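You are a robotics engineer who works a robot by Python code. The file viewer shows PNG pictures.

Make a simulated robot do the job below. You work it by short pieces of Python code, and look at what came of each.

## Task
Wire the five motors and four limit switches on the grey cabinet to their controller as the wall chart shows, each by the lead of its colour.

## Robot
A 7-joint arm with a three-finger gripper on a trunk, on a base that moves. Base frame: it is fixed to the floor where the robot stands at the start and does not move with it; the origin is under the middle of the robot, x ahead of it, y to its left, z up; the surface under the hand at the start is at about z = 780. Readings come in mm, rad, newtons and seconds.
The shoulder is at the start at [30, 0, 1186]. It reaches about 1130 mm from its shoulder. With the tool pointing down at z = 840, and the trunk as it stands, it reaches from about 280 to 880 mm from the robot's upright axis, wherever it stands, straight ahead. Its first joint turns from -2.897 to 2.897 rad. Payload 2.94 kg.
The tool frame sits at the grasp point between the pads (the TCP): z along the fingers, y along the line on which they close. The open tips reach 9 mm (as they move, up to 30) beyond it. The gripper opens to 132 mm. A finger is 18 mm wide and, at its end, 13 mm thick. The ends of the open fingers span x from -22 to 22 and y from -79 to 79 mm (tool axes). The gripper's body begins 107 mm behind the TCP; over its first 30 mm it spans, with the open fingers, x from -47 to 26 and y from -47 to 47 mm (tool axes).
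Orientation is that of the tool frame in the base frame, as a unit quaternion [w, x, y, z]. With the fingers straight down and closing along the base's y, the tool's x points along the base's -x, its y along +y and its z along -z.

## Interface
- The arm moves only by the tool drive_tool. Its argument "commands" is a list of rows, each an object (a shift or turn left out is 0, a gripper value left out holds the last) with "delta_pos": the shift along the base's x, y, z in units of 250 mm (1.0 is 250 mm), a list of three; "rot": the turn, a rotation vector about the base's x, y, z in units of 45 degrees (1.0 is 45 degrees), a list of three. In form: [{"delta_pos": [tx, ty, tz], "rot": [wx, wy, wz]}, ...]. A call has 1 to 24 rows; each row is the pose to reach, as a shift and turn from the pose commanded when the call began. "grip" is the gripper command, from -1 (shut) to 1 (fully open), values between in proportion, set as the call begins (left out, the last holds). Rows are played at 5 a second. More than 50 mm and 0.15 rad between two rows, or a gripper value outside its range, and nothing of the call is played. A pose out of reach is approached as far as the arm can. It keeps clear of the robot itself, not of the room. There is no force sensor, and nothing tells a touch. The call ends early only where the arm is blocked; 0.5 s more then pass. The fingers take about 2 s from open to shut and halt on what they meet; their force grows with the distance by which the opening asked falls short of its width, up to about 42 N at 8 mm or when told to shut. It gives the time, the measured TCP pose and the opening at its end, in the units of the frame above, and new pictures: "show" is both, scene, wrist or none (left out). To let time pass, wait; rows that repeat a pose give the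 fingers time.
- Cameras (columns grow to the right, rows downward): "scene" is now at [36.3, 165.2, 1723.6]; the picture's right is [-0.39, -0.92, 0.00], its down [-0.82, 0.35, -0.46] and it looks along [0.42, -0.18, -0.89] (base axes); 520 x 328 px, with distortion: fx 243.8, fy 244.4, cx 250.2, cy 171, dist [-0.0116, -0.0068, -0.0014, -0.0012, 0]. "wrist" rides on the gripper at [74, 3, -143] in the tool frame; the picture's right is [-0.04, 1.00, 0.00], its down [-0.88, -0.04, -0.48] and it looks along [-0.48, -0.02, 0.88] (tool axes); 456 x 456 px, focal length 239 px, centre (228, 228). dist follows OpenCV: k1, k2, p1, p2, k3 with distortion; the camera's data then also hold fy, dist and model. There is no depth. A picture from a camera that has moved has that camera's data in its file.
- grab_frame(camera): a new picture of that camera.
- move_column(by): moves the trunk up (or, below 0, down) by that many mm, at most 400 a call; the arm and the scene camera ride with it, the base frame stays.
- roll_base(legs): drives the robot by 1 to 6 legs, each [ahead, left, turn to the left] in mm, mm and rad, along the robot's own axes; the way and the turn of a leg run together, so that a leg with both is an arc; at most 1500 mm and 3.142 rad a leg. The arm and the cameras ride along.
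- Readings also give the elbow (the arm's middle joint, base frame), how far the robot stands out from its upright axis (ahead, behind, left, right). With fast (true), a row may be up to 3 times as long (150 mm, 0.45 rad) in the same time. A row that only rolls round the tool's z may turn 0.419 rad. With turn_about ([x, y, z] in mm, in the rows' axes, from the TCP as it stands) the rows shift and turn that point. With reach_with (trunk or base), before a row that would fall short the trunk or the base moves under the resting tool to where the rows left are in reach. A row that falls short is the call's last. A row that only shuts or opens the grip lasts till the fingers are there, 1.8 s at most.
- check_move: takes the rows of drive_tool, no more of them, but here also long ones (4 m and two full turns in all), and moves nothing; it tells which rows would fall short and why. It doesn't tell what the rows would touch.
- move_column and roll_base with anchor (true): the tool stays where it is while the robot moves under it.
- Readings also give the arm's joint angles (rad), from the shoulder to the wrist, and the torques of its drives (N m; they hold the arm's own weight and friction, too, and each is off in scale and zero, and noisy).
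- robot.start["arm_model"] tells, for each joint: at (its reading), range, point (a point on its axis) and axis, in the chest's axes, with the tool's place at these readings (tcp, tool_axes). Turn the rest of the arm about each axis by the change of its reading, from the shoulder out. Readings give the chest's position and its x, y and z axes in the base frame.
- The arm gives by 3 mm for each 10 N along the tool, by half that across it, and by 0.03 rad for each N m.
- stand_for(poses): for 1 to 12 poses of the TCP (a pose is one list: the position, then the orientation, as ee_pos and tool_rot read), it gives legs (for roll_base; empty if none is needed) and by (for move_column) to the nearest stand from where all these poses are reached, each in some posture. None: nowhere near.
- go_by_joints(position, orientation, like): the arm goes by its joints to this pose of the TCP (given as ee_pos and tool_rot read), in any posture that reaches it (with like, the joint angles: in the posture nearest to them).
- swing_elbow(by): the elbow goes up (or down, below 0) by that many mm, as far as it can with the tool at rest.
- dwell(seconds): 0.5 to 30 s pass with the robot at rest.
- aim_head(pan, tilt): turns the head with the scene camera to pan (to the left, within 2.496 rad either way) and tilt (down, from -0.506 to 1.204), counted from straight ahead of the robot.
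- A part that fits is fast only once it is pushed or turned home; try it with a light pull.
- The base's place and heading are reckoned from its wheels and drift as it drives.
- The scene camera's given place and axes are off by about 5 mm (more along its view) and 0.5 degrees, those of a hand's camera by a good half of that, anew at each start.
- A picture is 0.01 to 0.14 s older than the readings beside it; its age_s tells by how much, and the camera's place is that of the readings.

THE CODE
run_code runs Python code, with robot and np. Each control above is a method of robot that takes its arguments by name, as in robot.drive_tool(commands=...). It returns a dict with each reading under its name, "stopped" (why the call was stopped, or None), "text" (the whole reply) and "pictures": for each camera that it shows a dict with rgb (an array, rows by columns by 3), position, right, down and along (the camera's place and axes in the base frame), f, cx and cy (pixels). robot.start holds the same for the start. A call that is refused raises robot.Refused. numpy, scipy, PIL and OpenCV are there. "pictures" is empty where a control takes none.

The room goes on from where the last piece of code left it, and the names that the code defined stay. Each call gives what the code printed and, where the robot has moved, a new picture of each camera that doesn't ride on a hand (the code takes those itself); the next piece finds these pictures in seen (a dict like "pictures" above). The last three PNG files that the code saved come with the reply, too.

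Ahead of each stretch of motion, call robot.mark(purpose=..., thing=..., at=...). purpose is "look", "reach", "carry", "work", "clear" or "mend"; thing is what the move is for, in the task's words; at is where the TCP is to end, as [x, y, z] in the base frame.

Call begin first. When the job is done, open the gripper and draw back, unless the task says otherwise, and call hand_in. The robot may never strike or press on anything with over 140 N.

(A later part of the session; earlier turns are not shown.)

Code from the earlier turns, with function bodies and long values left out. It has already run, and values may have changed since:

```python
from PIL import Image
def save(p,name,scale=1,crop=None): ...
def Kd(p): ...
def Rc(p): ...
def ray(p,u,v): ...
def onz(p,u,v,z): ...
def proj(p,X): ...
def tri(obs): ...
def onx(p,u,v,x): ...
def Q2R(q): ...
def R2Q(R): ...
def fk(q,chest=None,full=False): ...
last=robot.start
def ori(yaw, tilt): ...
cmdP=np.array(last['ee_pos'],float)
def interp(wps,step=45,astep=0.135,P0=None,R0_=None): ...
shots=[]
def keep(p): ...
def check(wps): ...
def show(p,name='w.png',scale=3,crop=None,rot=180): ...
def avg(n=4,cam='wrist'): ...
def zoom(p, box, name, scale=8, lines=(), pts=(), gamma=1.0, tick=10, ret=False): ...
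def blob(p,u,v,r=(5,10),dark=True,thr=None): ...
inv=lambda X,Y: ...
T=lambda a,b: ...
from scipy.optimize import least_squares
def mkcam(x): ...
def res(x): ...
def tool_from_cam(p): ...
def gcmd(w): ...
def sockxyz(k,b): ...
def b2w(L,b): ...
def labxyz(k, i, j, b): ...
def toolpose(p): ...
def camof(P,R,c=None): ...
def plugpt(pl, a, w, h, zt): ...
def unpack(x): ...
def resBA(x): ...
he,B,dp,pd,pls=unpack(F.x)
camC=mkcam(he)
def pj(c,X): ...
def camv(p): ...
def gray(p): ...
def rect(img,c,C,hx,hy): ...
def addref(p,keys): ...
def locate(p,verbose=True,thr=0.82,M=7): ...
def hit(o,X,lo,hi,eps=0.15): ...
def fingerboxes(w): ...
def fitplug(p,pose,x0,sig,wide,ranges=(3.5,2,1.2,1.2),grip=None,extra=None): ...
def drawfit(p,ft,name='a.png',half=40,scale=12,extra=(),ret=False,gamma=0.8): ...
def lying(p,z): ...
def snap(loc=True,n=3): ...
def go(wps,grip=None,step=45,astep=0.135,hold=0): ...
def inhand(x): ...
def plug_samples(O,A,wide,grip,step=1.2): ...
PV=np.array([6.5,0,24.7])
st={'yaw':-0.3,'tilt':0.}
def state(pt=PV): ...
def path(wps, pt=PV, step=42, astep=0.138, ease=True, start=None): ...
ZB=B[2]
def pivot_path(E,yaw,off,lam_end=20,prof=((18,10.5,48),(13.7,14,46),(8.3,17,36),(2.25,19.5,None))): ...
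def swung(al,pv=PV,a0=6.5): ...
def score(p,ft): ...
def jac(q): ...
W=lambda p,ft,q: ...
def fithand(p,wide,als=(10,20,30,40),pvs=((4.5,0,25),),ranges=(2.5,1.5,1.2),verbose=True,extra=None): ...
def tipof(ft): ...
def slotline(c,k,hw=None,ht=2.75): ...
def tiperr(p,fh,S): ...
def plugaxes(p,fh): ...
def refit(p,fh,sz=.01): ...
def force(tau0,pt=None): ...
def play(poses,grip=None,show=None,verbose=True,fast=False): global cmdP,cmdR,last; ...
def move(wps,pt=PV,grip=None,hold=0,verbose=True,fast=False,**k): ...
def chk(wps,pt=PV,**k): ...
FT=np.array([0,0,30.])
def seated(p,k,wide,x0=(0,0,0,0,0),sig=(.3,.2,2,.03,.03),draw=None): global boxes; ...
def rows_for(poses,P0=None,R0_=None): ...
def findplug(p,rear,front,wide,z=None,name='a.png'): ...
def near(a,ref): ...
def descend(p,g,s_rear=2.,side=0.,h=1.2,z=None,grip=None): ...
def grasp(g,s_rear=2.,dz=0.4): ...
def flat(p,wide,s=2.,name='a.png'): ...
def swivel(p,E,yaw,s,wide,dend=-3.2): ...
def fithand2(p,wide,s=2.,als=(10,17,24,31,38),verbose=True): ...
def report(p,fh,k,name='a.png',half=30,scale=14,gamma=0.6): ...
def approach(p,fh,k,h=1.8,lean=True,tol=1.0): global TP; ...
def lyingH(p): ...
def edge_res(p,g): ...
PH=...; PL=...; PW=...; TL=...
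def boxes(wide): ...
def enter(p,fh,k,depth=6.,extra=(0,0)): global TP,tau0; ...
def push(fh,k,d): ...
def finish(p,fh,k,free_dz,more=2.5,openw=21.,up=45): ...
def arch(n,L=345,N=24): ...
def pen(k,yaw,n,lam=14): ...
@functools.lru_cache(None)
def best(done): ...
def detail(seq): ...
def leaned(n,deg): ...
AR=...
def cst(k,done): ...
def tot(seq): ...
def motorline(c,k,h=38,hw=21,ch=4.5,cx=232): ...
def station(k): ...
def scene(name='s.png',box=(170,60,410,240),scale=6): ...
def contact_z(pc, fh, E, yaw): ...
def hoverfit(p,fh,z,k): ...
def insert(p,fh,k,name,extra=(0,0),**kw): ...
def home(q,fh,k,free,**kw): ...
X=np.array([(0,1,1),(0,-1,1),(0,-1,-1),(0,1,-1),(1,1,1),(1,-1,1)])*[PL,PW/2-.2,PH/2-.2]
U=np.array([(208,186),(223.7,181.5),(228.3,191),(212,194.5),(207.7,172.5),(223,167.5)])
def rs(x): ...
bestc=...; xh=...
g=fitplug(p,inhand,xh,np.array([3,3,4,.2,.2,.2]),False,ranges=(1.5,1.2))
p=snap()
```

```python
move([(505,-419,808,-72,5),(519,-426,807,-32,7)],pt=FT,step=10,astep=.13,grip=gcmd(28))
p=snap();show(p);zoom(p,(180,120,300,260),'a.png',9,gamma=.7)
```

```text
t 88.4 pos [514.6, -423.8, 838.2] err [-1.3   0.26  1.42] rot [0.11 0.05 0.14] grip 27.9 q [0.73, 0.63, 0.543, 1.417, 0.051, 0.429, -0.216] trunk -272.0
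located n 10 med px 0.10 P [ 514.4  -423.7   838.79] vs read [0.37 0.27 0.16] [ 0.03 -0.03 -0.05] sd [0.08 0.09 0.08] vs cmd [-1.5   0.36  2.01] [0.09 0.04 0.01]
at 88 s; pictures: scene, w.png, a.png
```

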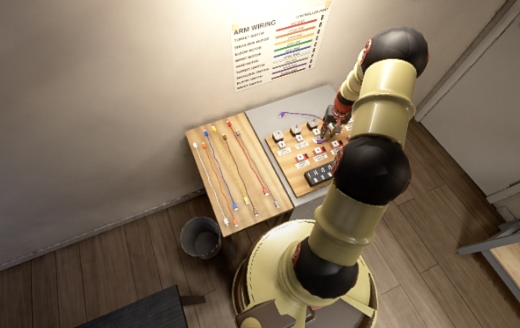

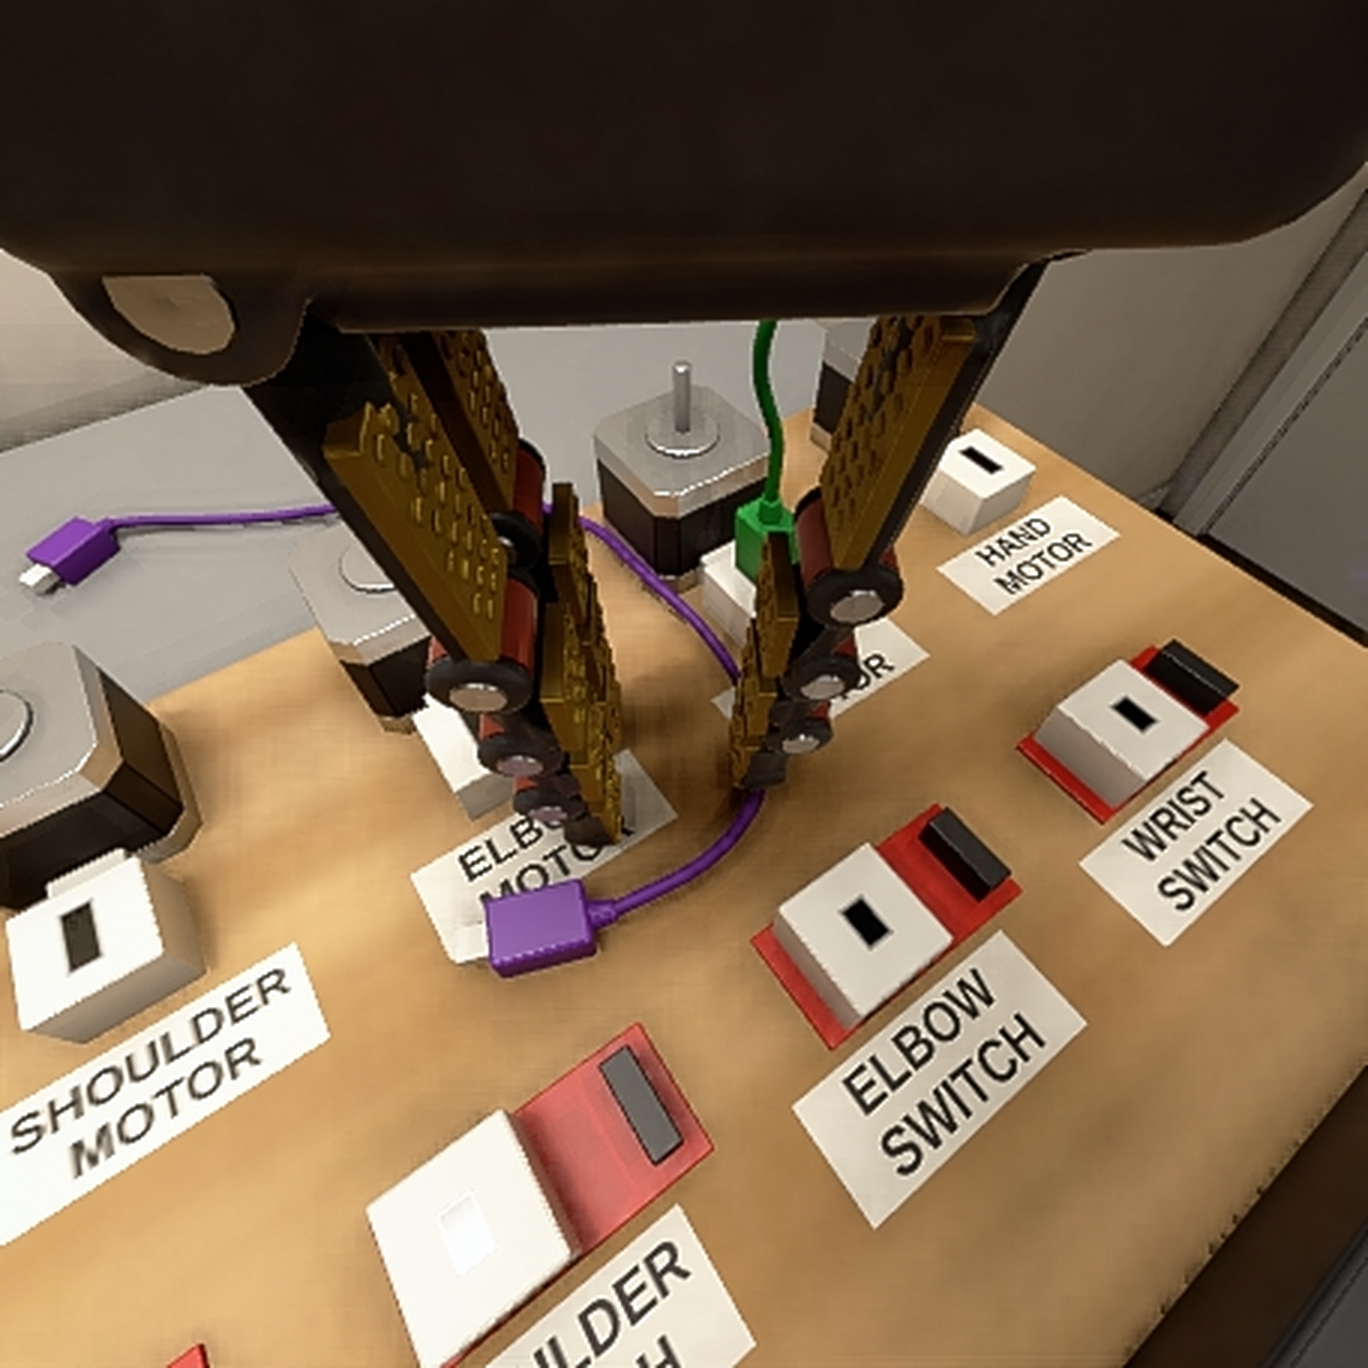

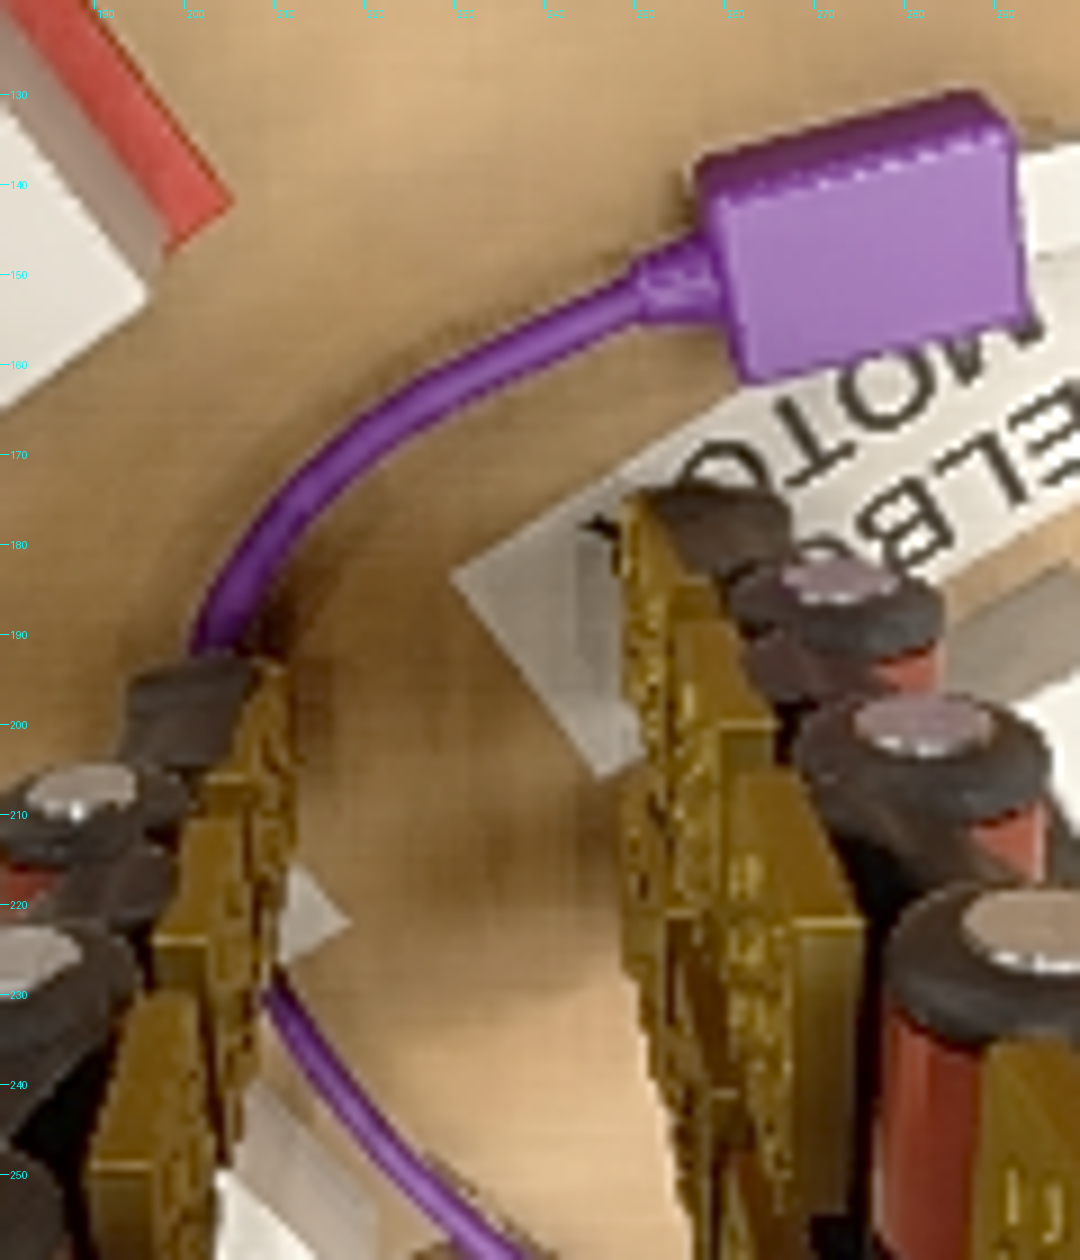

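```python
g=findplug(p,(588,908),(490,925),False,z=ZB)
hd=g['x'][2];a=np.array([np.cos(hd),np.sin(hd)]);yaw=np.degrees(hd)-180;t=g['x'][:2]-3.5*a
robot.mark(purpose='mend',thing='purple plug: grip it again',at=[t[0],t[1],834])
move([(517,-422,828,-40,5),(t[0]+1,t[1]-2,ZB+24,yaw,0)],pt=FT,step=14,grip=gcmd(22))
p=snap();g=fitplug(p,lying(p,ZB),g['x'],np.array([3,3,.1,.7]),False);print(g['x'],g['rms']);drawfit(p,g,'a.png',half=60,scale=8)
```

```text
plug rear [ 495.01 -386.91] heading 70.0 dz -0.2 rms 0.20
t 91.3 pos [493.8, -392.0, 859.2] err [-1.01  0.2   1.92] rot [-0.39  0.15 -0.02] grip 21.8 q [0.703, 0.583, 0.534, 1.452, -0.005, 0.567, 1.222] trunk -272.0
located n 22 med px 0.07 P [ 493.18 -392.12  860.06] vs read [-0.39 -0.06  0.67] [ 0.09  0.04 -0.11] sd [0.1  0.11 0.2 ] vs cmd [-1.64  0.08  2.78] [-0.23  0.1  -0.12]
[ 494.59 -387.08    1.21   -0.27] 0.28707019618873353
at 91 s; pictures: scene, a.png
```

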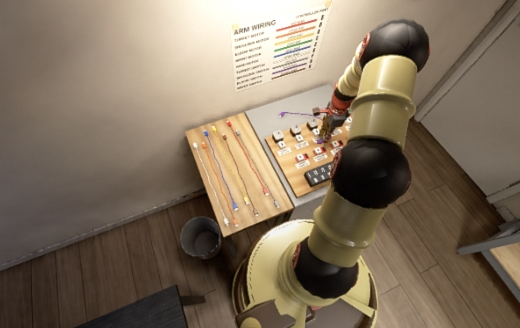

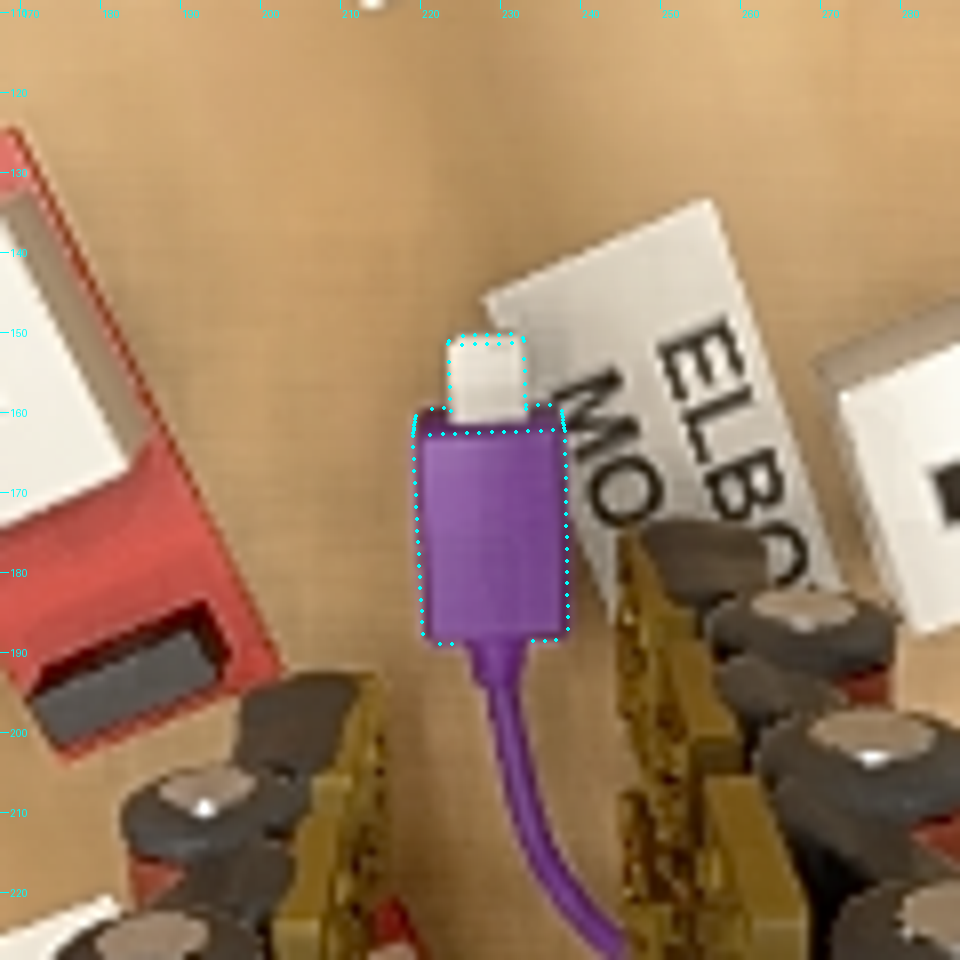

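```python
p,g=descend(p,g,s_rear=3.5,side=.5,h=1.6,z=ZB)
grasp(g,3.5);assert 13<last['grip_width']<17
E=station('m3');w0=state()
wp=[w0+[0,0,30,2,0],(520,-415,885,-98,20),(580,-432,890,-91,42),(E[0]+1,E[1]-27,E[2]+28,-90,47.5),(E[0]+1,E[1]-27,E[2]+9,-90,48)]
if chk(wp):
    robot.mark(purpose='mend',thing='purple plug: stand it upright again',at=[590,-421,875])
    move(wp,step=30)
    p=snap();show(p);fh=flat(p,False,3.5)
    print('pivot at',p['Pv']+p['Rv'].apply(PV)-E)
```

```text
t 92.2 pos [493.7, -390.5, 833.2] err [-1.81 -0.01  1.1 ] rot [-0.22  0.12  0.09] grip 21.8 q [0.7, 0.623, 0.546, 1.431, -0.005, 0.536, 1.234] trunk -272.0
located n 16 med px 0.10 P [ 493.76 -390.71  833.98] vs read [ 0.2  -0.23  0.17] [ 0.09  0.11 -0.07] sd [0.09 0.09 0.18] vs cmd [-1.76 -0.22  1.88] [-0.04  0.24  0.02]
in tool [ 3.78  0.57 26.02] yaw err 2.0 rms 0.43 tip height 0.7 [-1.54, -33.16, -22.13, -6.95, 0.04, 0.06, -0.01]
t 93.9 pos [494.4, -390.6, 835.0] err [-1.65  0.09  2.5 ] rot [0.06 0.32 0.09] grip 15.3 q [0.7, 0.627, 0.545, 1.428, -0.005, 0.543, 1.234] trunk -272.0
9 rows: every row is in reach
t 96.4 pos [587.0, -420.6, 874.3] err [-3.02  0.72  2.36] rot [ 0.02 -0.16  0.25] grip 15.3 q [0.382, 0.559, 0.859, 1.185, -1.426, 0.768, 2.4] trunk -272.0
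located n 4 med px 0.07 P [ 587.2  -420.73  874.59] vs read [ 0.51 -0.71  0.35] [ 0.02 -0.1  -0.09] sd [0.21 0.44 0.4 ] vs cmd [-2.82  0.59  2.65] [ 0.17 -0.28  0.16]
in hand [ 4.51  0.61 24.69] 89.3 rms 0.31
pivot at [ -1.68 -26.35  11.61]
at 97 s; pictures: scene, b.png, w.png, a.png
```

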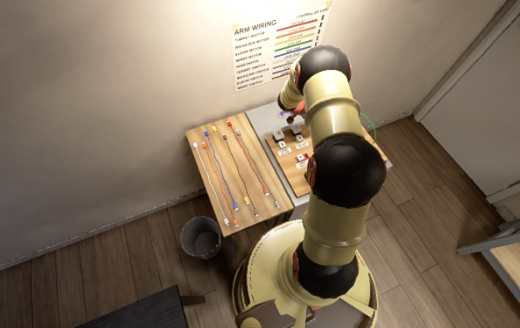

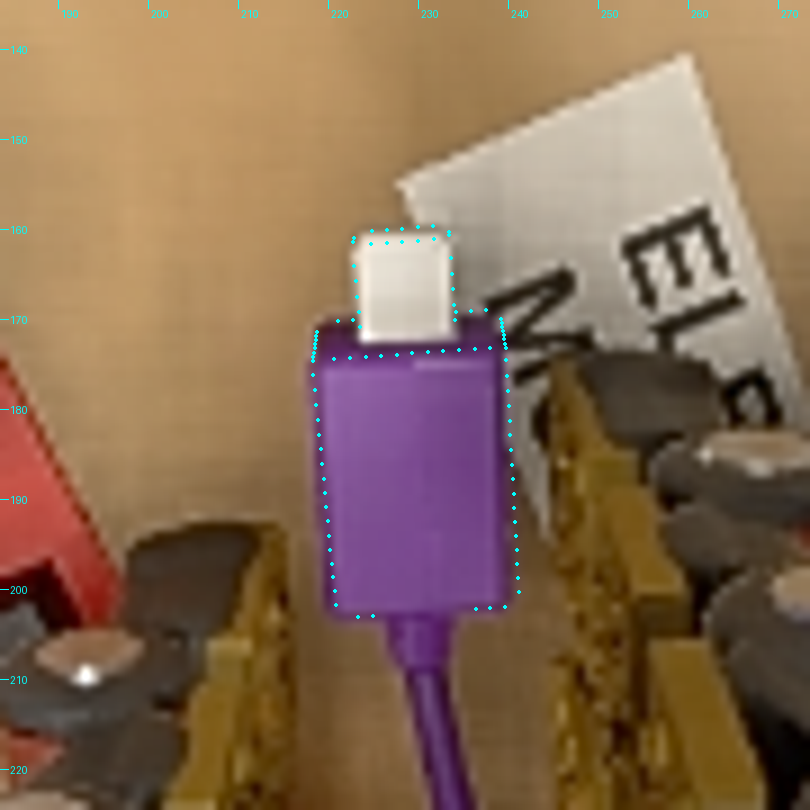

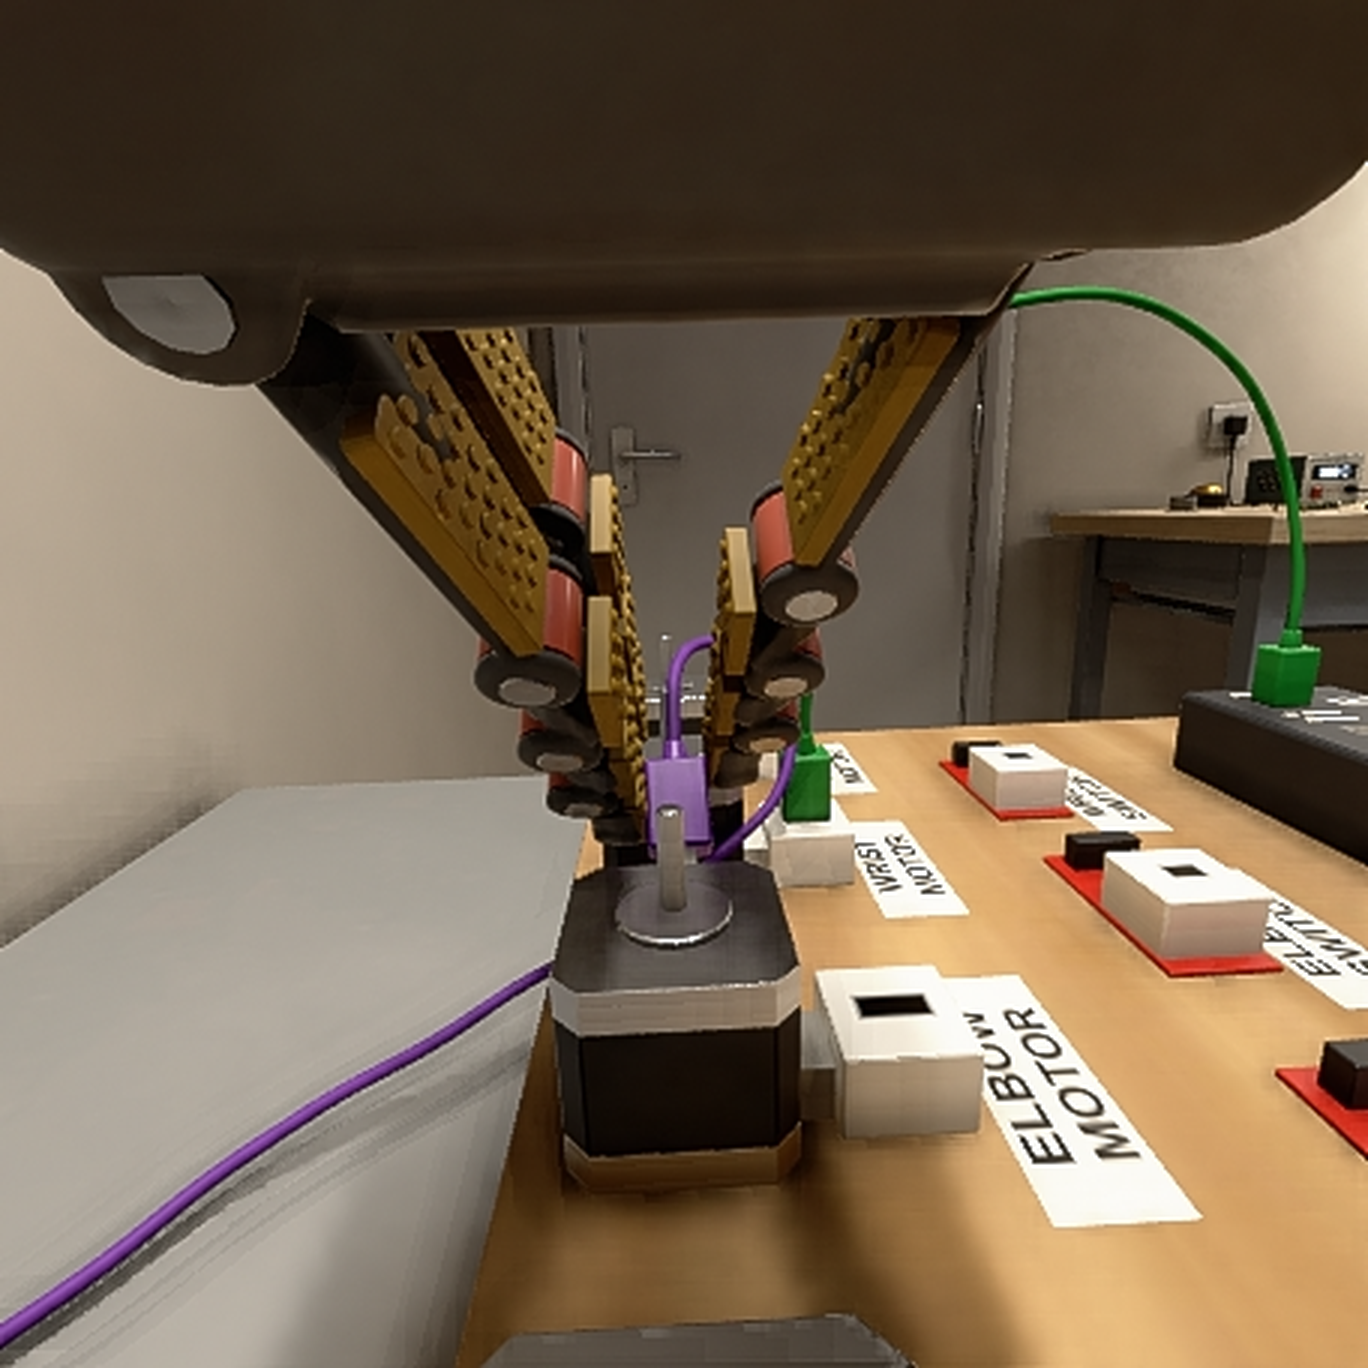

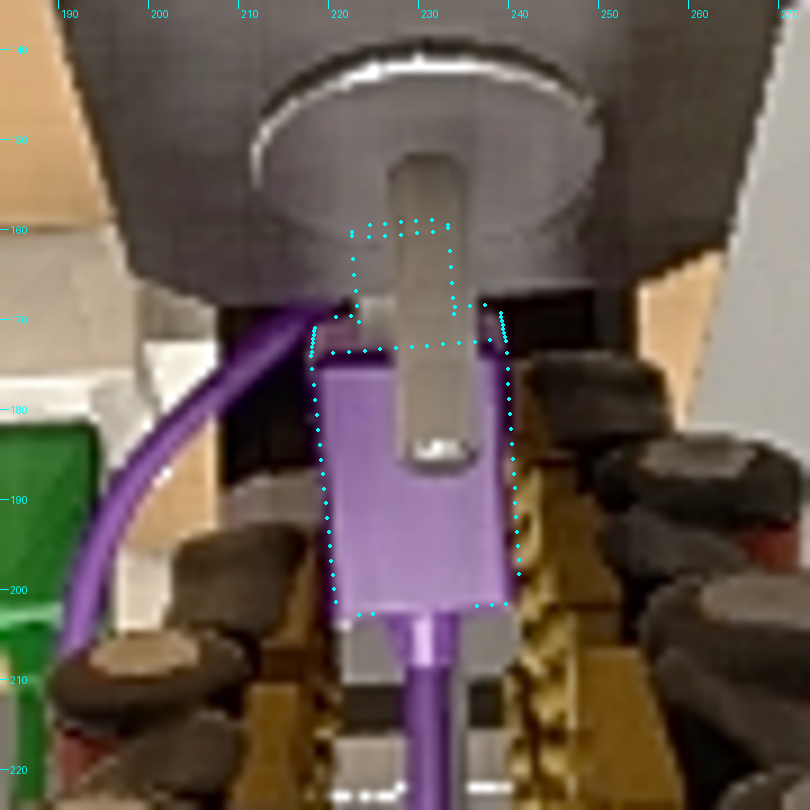

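```python
p,fh=swivel(p,E,-90,4.2,False,dend=-3);pc_=p
z=contact_z(pc_,fh,E,-90);print(z)
TP=tipof(fh);lam=np.degrees(fh['x'][3]);S=sockxyz('s3',B)
assert 8<lam<28
robot.mark(purpose='carry',thing='purple lead, first plug to the elbow switch',at=[457,-424,876])
w0=state(TP)
move([w0+[0,-6,12,0,0],(565,-418,880,-90,lam),(490,-428,872,-90,lam),(S[0]+3,S[1],S[2]+20,-89.9,lam),(S[0]+.5,S[1],S[2]+2.5,-89.9,lam)],pt=TP,step=30)
p=snap();show(p);fh=hoverfit(p,fh,z,'s3')
```

```text
t 99.4 pos [588.5, -403.5, 887.0] err [-0.52  0.07  1.66] rot [-0.62 -0.09 -0.07] grip 15.3 q [0.51, 0.602, 0.546, 1.34, -0.62, 0.552, 1.581] trunk -272.0
located n 8 med px 0.10 P [ 587.71 -405.21  887.36] vs read [ 0.13 -0.84 -0.19] [ 0.04 -0.03 -0.06] sd [0.23 0.35 0.59] vs cmd [-1.31 -1.64  2.02] [-0.52 -0.19 -0.17]
in hand [ 2.29  0.37 23.13] alpha 22.0 rms 0.21 [0.39 0.31 0.59 0.56]
tongue top root/tip (back,up) [(np.float64(0.1), np.float64(1.6)), (np.float64(-0.1), np.float64(-6.1))]
23.071929421284285
t 101.5 pos [457.7, -425.2, 877.6] err [-0.7   0.89  2.06] rot [-0.28  0.11  0.04] grip 15.3 q [0.651, 0.367, 0.768, 1.517, -0.908, 0.387, 1.749] trunk -272.0
located n 19 med px 0.09 P [ 457.53 -425.03  878.76] vs read [ 0.11 -0.03  0.63] [ 0.1  -0.03 -0.1 ] sd [0.14 0.1  0.12] vs cmd [-0.88  1.06  3.22] [-0.05  0.06 -0.04]
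[(19.0, 3.0, 2.43), (19.1, 2.9, 2.33), (19.4, 2.9, 2.26), (20.2, 2.6, 2.09), (30.9, 2.0, 1.98)] -> [ 2.98  0.03 23.07] 19.0
s3 tip err [-0.1   0.12  5.54] axis tilt [-1.08 -3.06] yaw 0.0
at 102 s; pictures: scene, w.png, a.png
```

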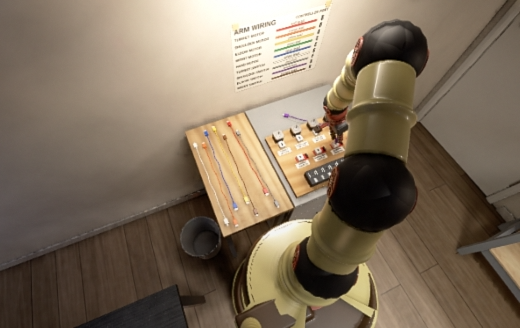

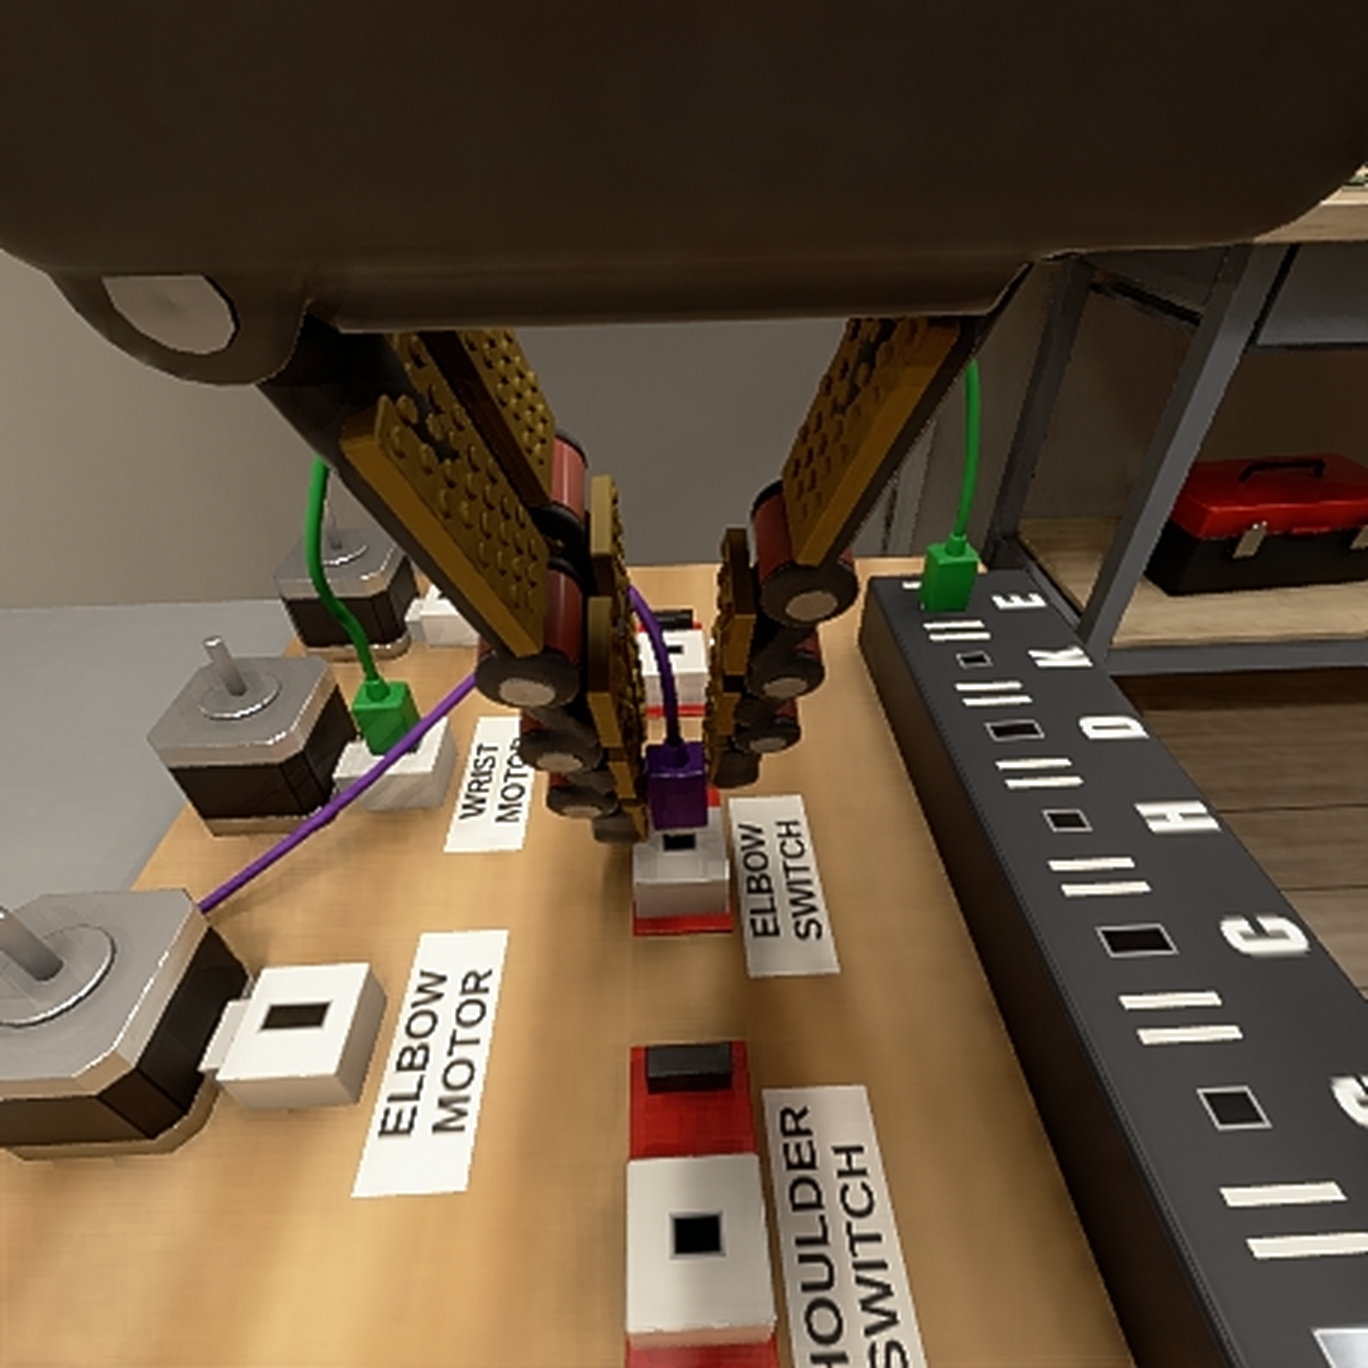

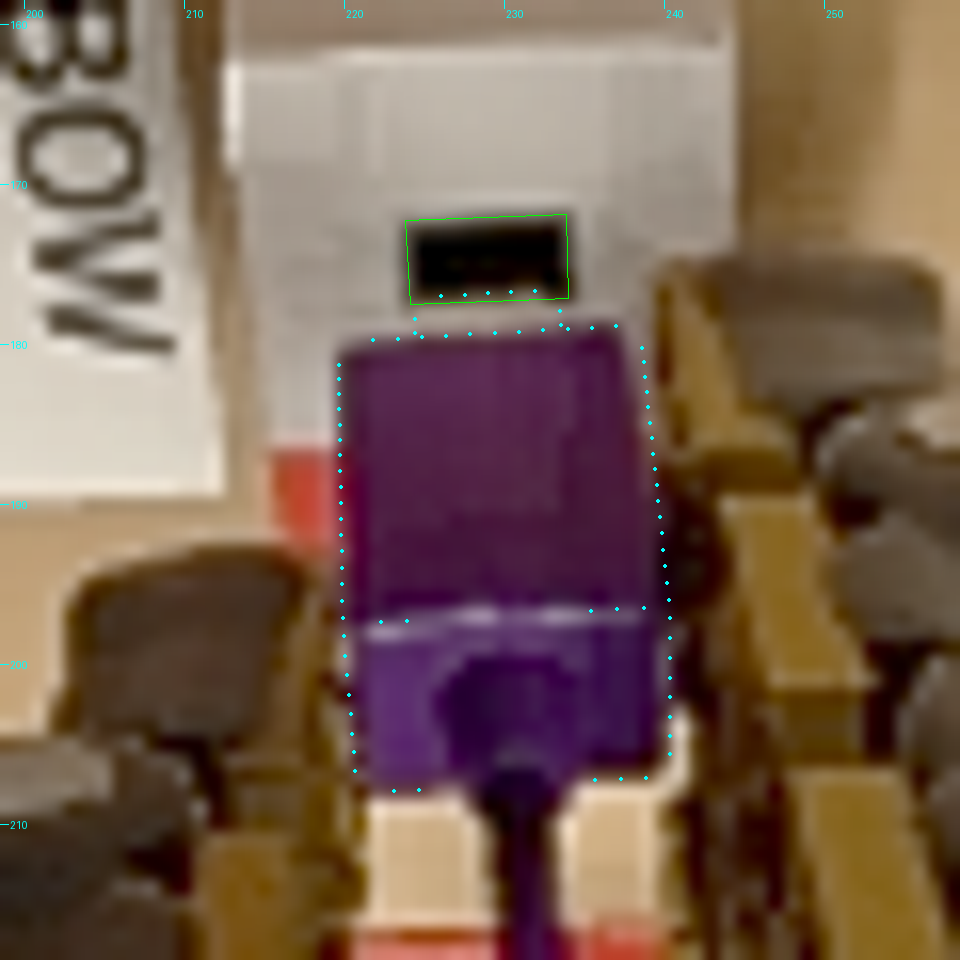

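```python
def finish(p,fh,k,free_dz,more=0,openw=22.,fwd=32,up=42):
    e0=tiperr(p,fh,sockxyz(k,B))
    dz=(p['Pv']-p['cmdP'])[2]-free_dz
    q=push(fh,k,[0,0,dz+1.5]);e1=tiperr(q,fh,sockxyz(k,B))
    if e1[2]>e0[2]+.8 or e0[2]>-6.4: print('NOT HOME?');return q
    return release(k,fh['wide'],openw,fwd,up)
def release(k,wide,openw=22.,fwd=32,up=42):
    fr=-np.array([np.cos(np.radians(st['yaw'])),np.sin(np.radians(st['yaw'])),0])
    robot.mark(purpose='clear',thing='seated plug and its cable',at=list(cmdP+fr*(fwd+8)+[0,0,up]))
    sx=0
    if k[0]=='m': sx=-1.2;openw=19.5
    move([state(FT)+[sx,0,-.5,0,0]],pt=FT,grip=gcmd(openw),hold=2,verbose=False)
    w0=state(FT)
    move([w0+np.r_[fr*fwd*.6+[0,0,3],0,0],w0+np.r_[fr*fwd+[0,0,12],0,0],w0+np.r_[fr*(fwd+8)+[sx,0,up],0,0]],pt=FT,step=18)
    q=snap();seated(q,k,wide,draw='b.png');show(q);return q
p=approach(p,fh,'s3',h=1.6);fh=hoverfit(p,fh,z,'s3')
```

```text
t 102.3 pos [458.4, -428.9, 873.9] err [-0.11  0.1   1.98] rot [ 0.11  0.09 -0.03] grip 15.3 q [0.675, 0.422, 0.682, 1.545, -0.763, 0.372, 1.593] trunk -272.0
located n 20 med px 0.08 P [ 457.91 -428.44  874.52] vs read [-0.    0.23  0.19] [-0.04 -0.01 -0.11] sd [0.13 0.09 0.12] vs cmd [-0.6   0.55  2.6 ] [ 0.04  0.05 -0.11]
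[(19.0, 2.9, 2.29), (19.1, 2.9, 2.3), (19.1, 2.9, 2.28), (23.5, 2.2, 2.05), (23.9, 2.3, 1.99)] -> [ 2.89 -0.11 23.07] 19.1
s3 tip err [ 0.43 -0.43  0.99] axis tilt [-0.51  0.23] yaw 0.1
at 102 s; pictures: scene, a.png
```

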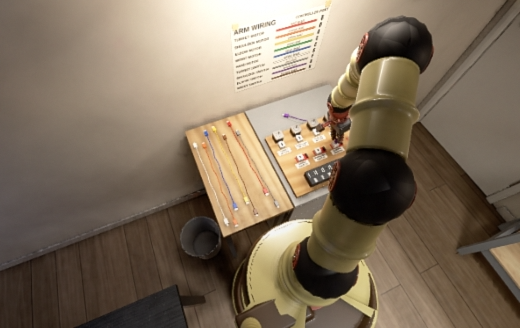

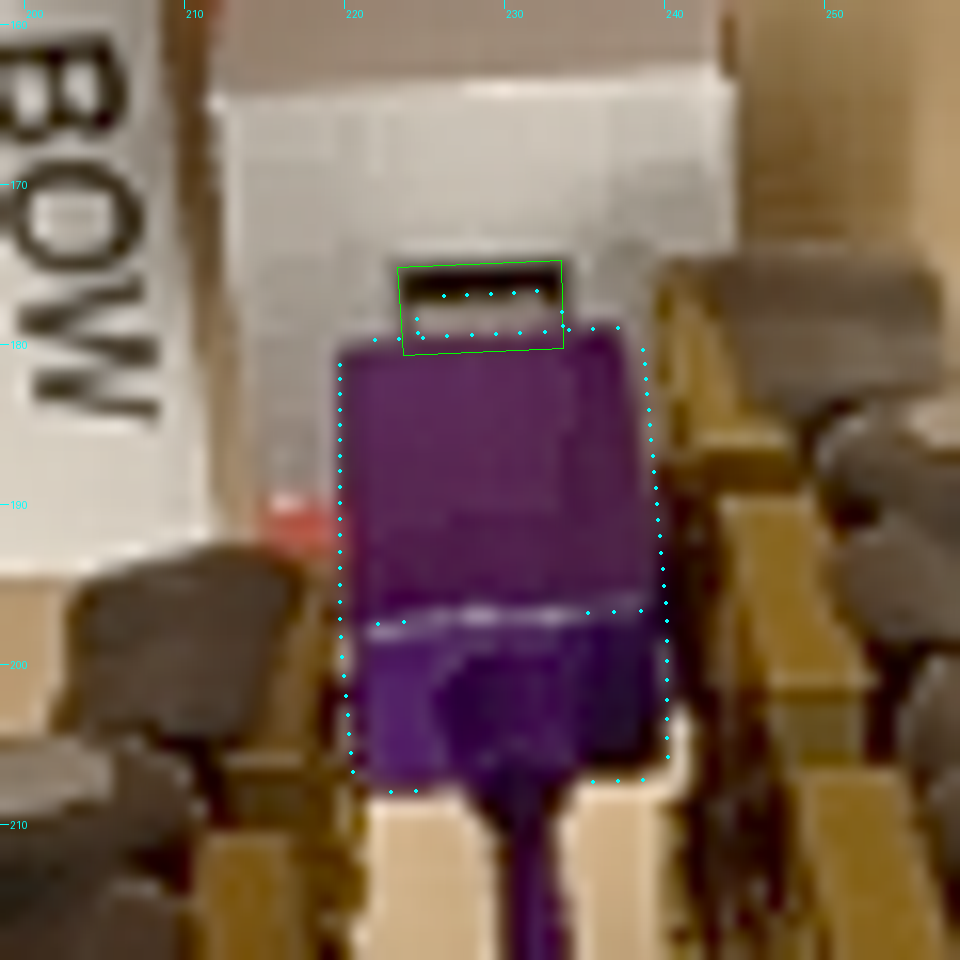

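```python
p,ok=insert(p,fh,'s3','purple lead, push the plug into the elbow switch',extra=(.3,.15));print(ok)
sc=scene()
```

```text
located n 19 med px 0.08 P [ 457.91 -427.93  870.19] vs read [ 0.43  0.01 -0.36] [ 0.04  0.03 -0.08] sd [0.12 0.09 0.12] vs cmd [-0.47  0.49  5.76] [ 0.02 -0.03 -0.11]
s3 tip err [ 0.51  0.07 -3.34] axis tilt [-0.42  0.21] yaw 0.1
F [-0.93  1.73  8.12]
located n 18 med px 0.07 P [ 457.73 -428.01  865.04] vs read [ 0.29 -0.02  0.94] [ 0.02  0.04 -0.02] sd [0.12 0.08 0.11] vs cmd [-0.64  0.41 11.28] [-0.12 -0.11 -0.14]
s3 tip err [ 0.4  -0.13 -8.47] axis tilt [-0.35  0.07] yaw 0.0
F [-3.24  2.53 20.21]
located n 18 med px 0.07 P [ 457.62 -428.26  864.9 ] vs read [ 0.1  -0.06  0.25] [-0.09  0.08 -0.13] sd [0.12 0.08 0.12] vs cmd [-0.76  0.16  0.95] [ 0.02 -0.04 -0.1 ]
s3 tip err [ 0.22 -0.25 -8.63] axis tilt [-0.42  0.21] yaw 0.1
F [ 1.88  0.95 -0.92]
t 108.0 pos [455.5, -389.3, 906.7] err [-2.81 -0.88  1.25] rot [ 0.19 -0.15  0.01] grip 21.5 q [0.62, 0.312, 0.698, 1.625, -0.731, 0.4, 1.613] trunk -272.0
located n 27 med px 0.08 P [ 456.2  -388.6   907.47] vs read [0.39 0.15 0.32] [-0.05 -0.09 -0.01] sd [0.17 0.12 0.13] vs cmd [-2.11 -0.18  2.02] [ 0.11 -0.25 -0.01]
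s3 seat offset [ 0.05 -0.02 -0.14] tilt [-0.33  0.18] sd [0.18 0.2  0.41] rms 0.19
True
at 108 s; pictures: scene, b.png, w.png, s.png
```

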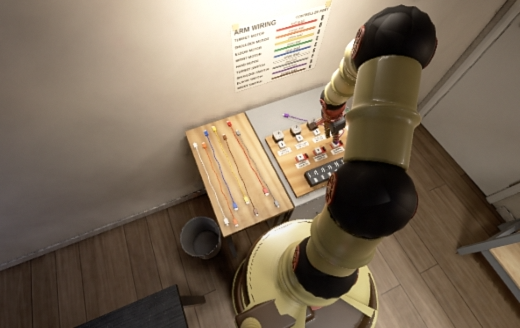

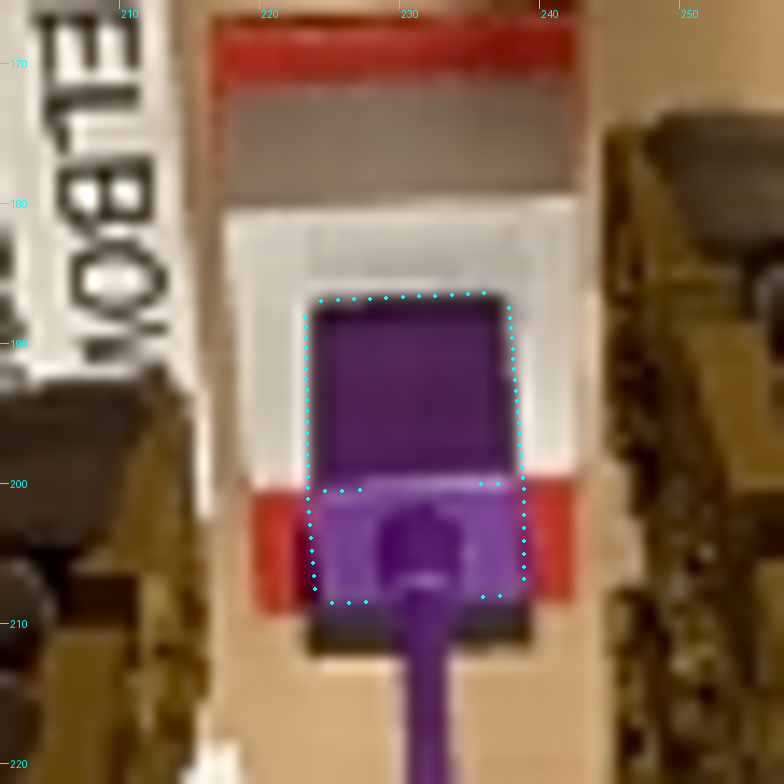

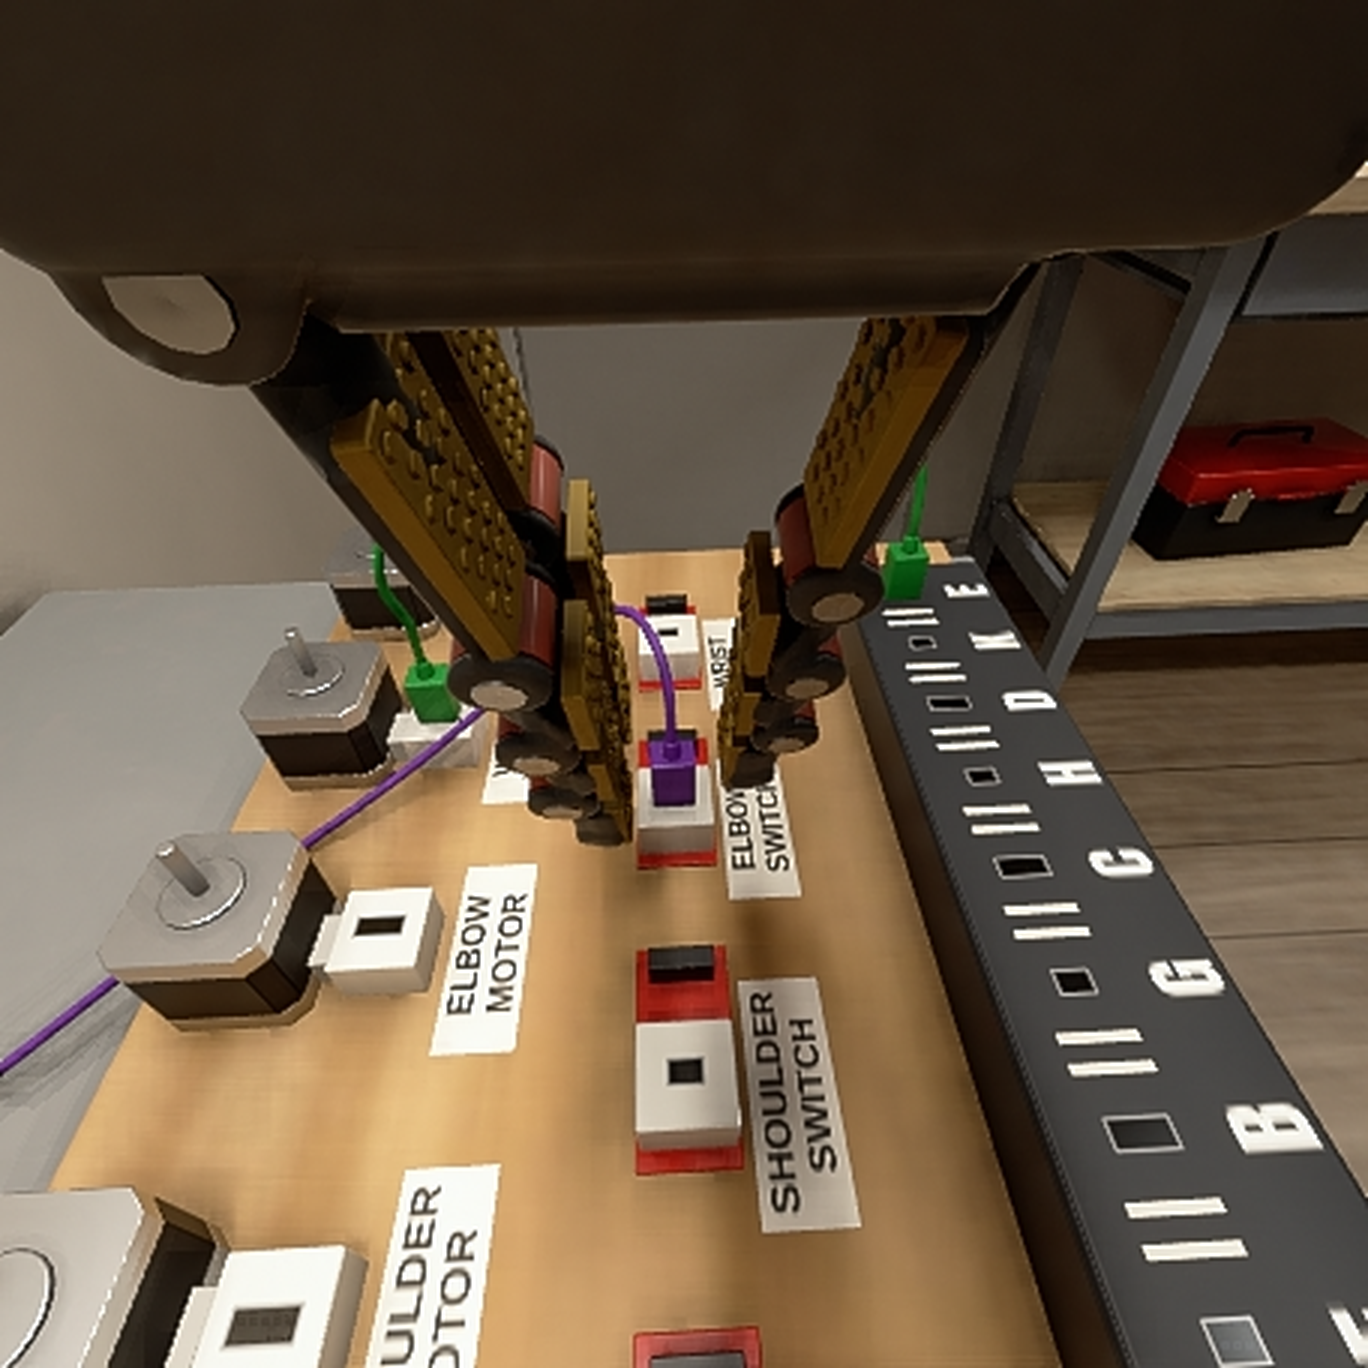

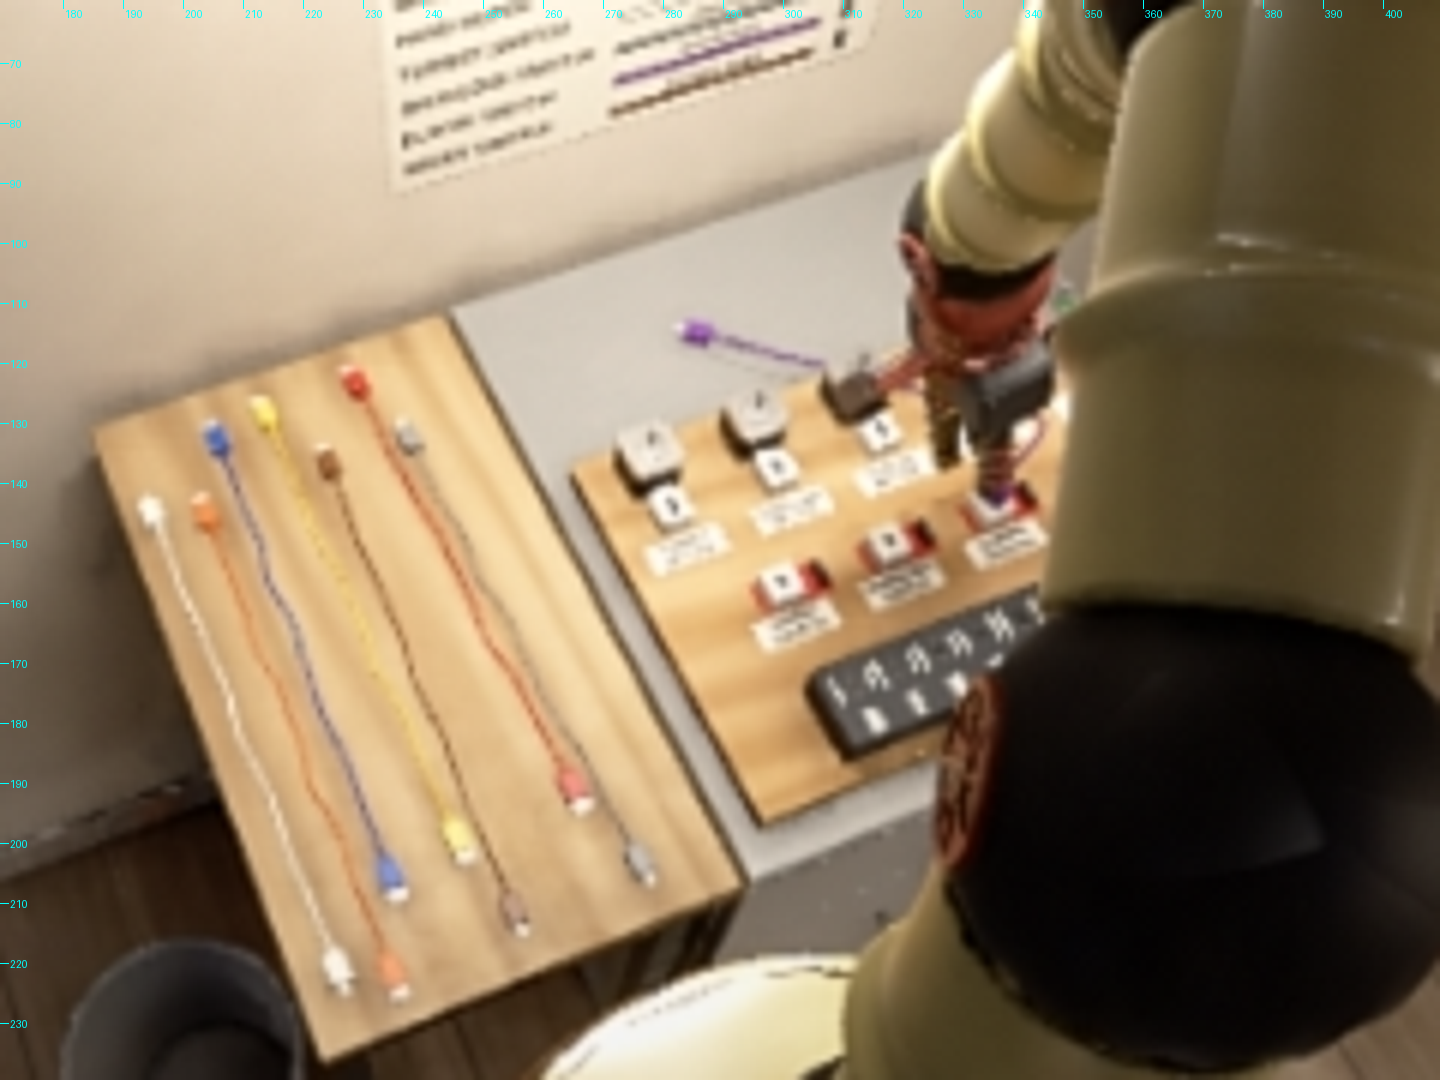

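```python
st_=[s for s in shots if abs(s['cmdP'][0]-591)<3 and abs(s['cmdP'][1]+421)<3][0]
AR['green']=arch('green',355)
a=zoom(st_,(0,150,230,400),'',4,lines=[(pj(camv(st_),AR['green']),(255,0,255))],ret=True)
q=[s for s in shots if abs(s['cmdP'][2]-907.9)<1.5 and s['grip']>20 and abs(s['cmdP'][0]-457.8)<1][0]
b=zoom(q,(120,170,360,400),'',4,lines=[(pj(camv(q),AR['green']),(255,0,255))],ret=True)
im=Image.new('RGB',(1890,1000));im.paste(a,(0,0));im.paste(b,(925,0));im.rotate(180).save('a.png')
a=onz(sc,288.3,115.4,787);b=onz(sc,282.5,114.4,787);print(a,np.degrees(np.arctan2(*(b-a)[1::-1])))
```

```text
[ 703.7  -329.11  787.  ] 54.53608731621719
at 108 s; pictures: a.png
```

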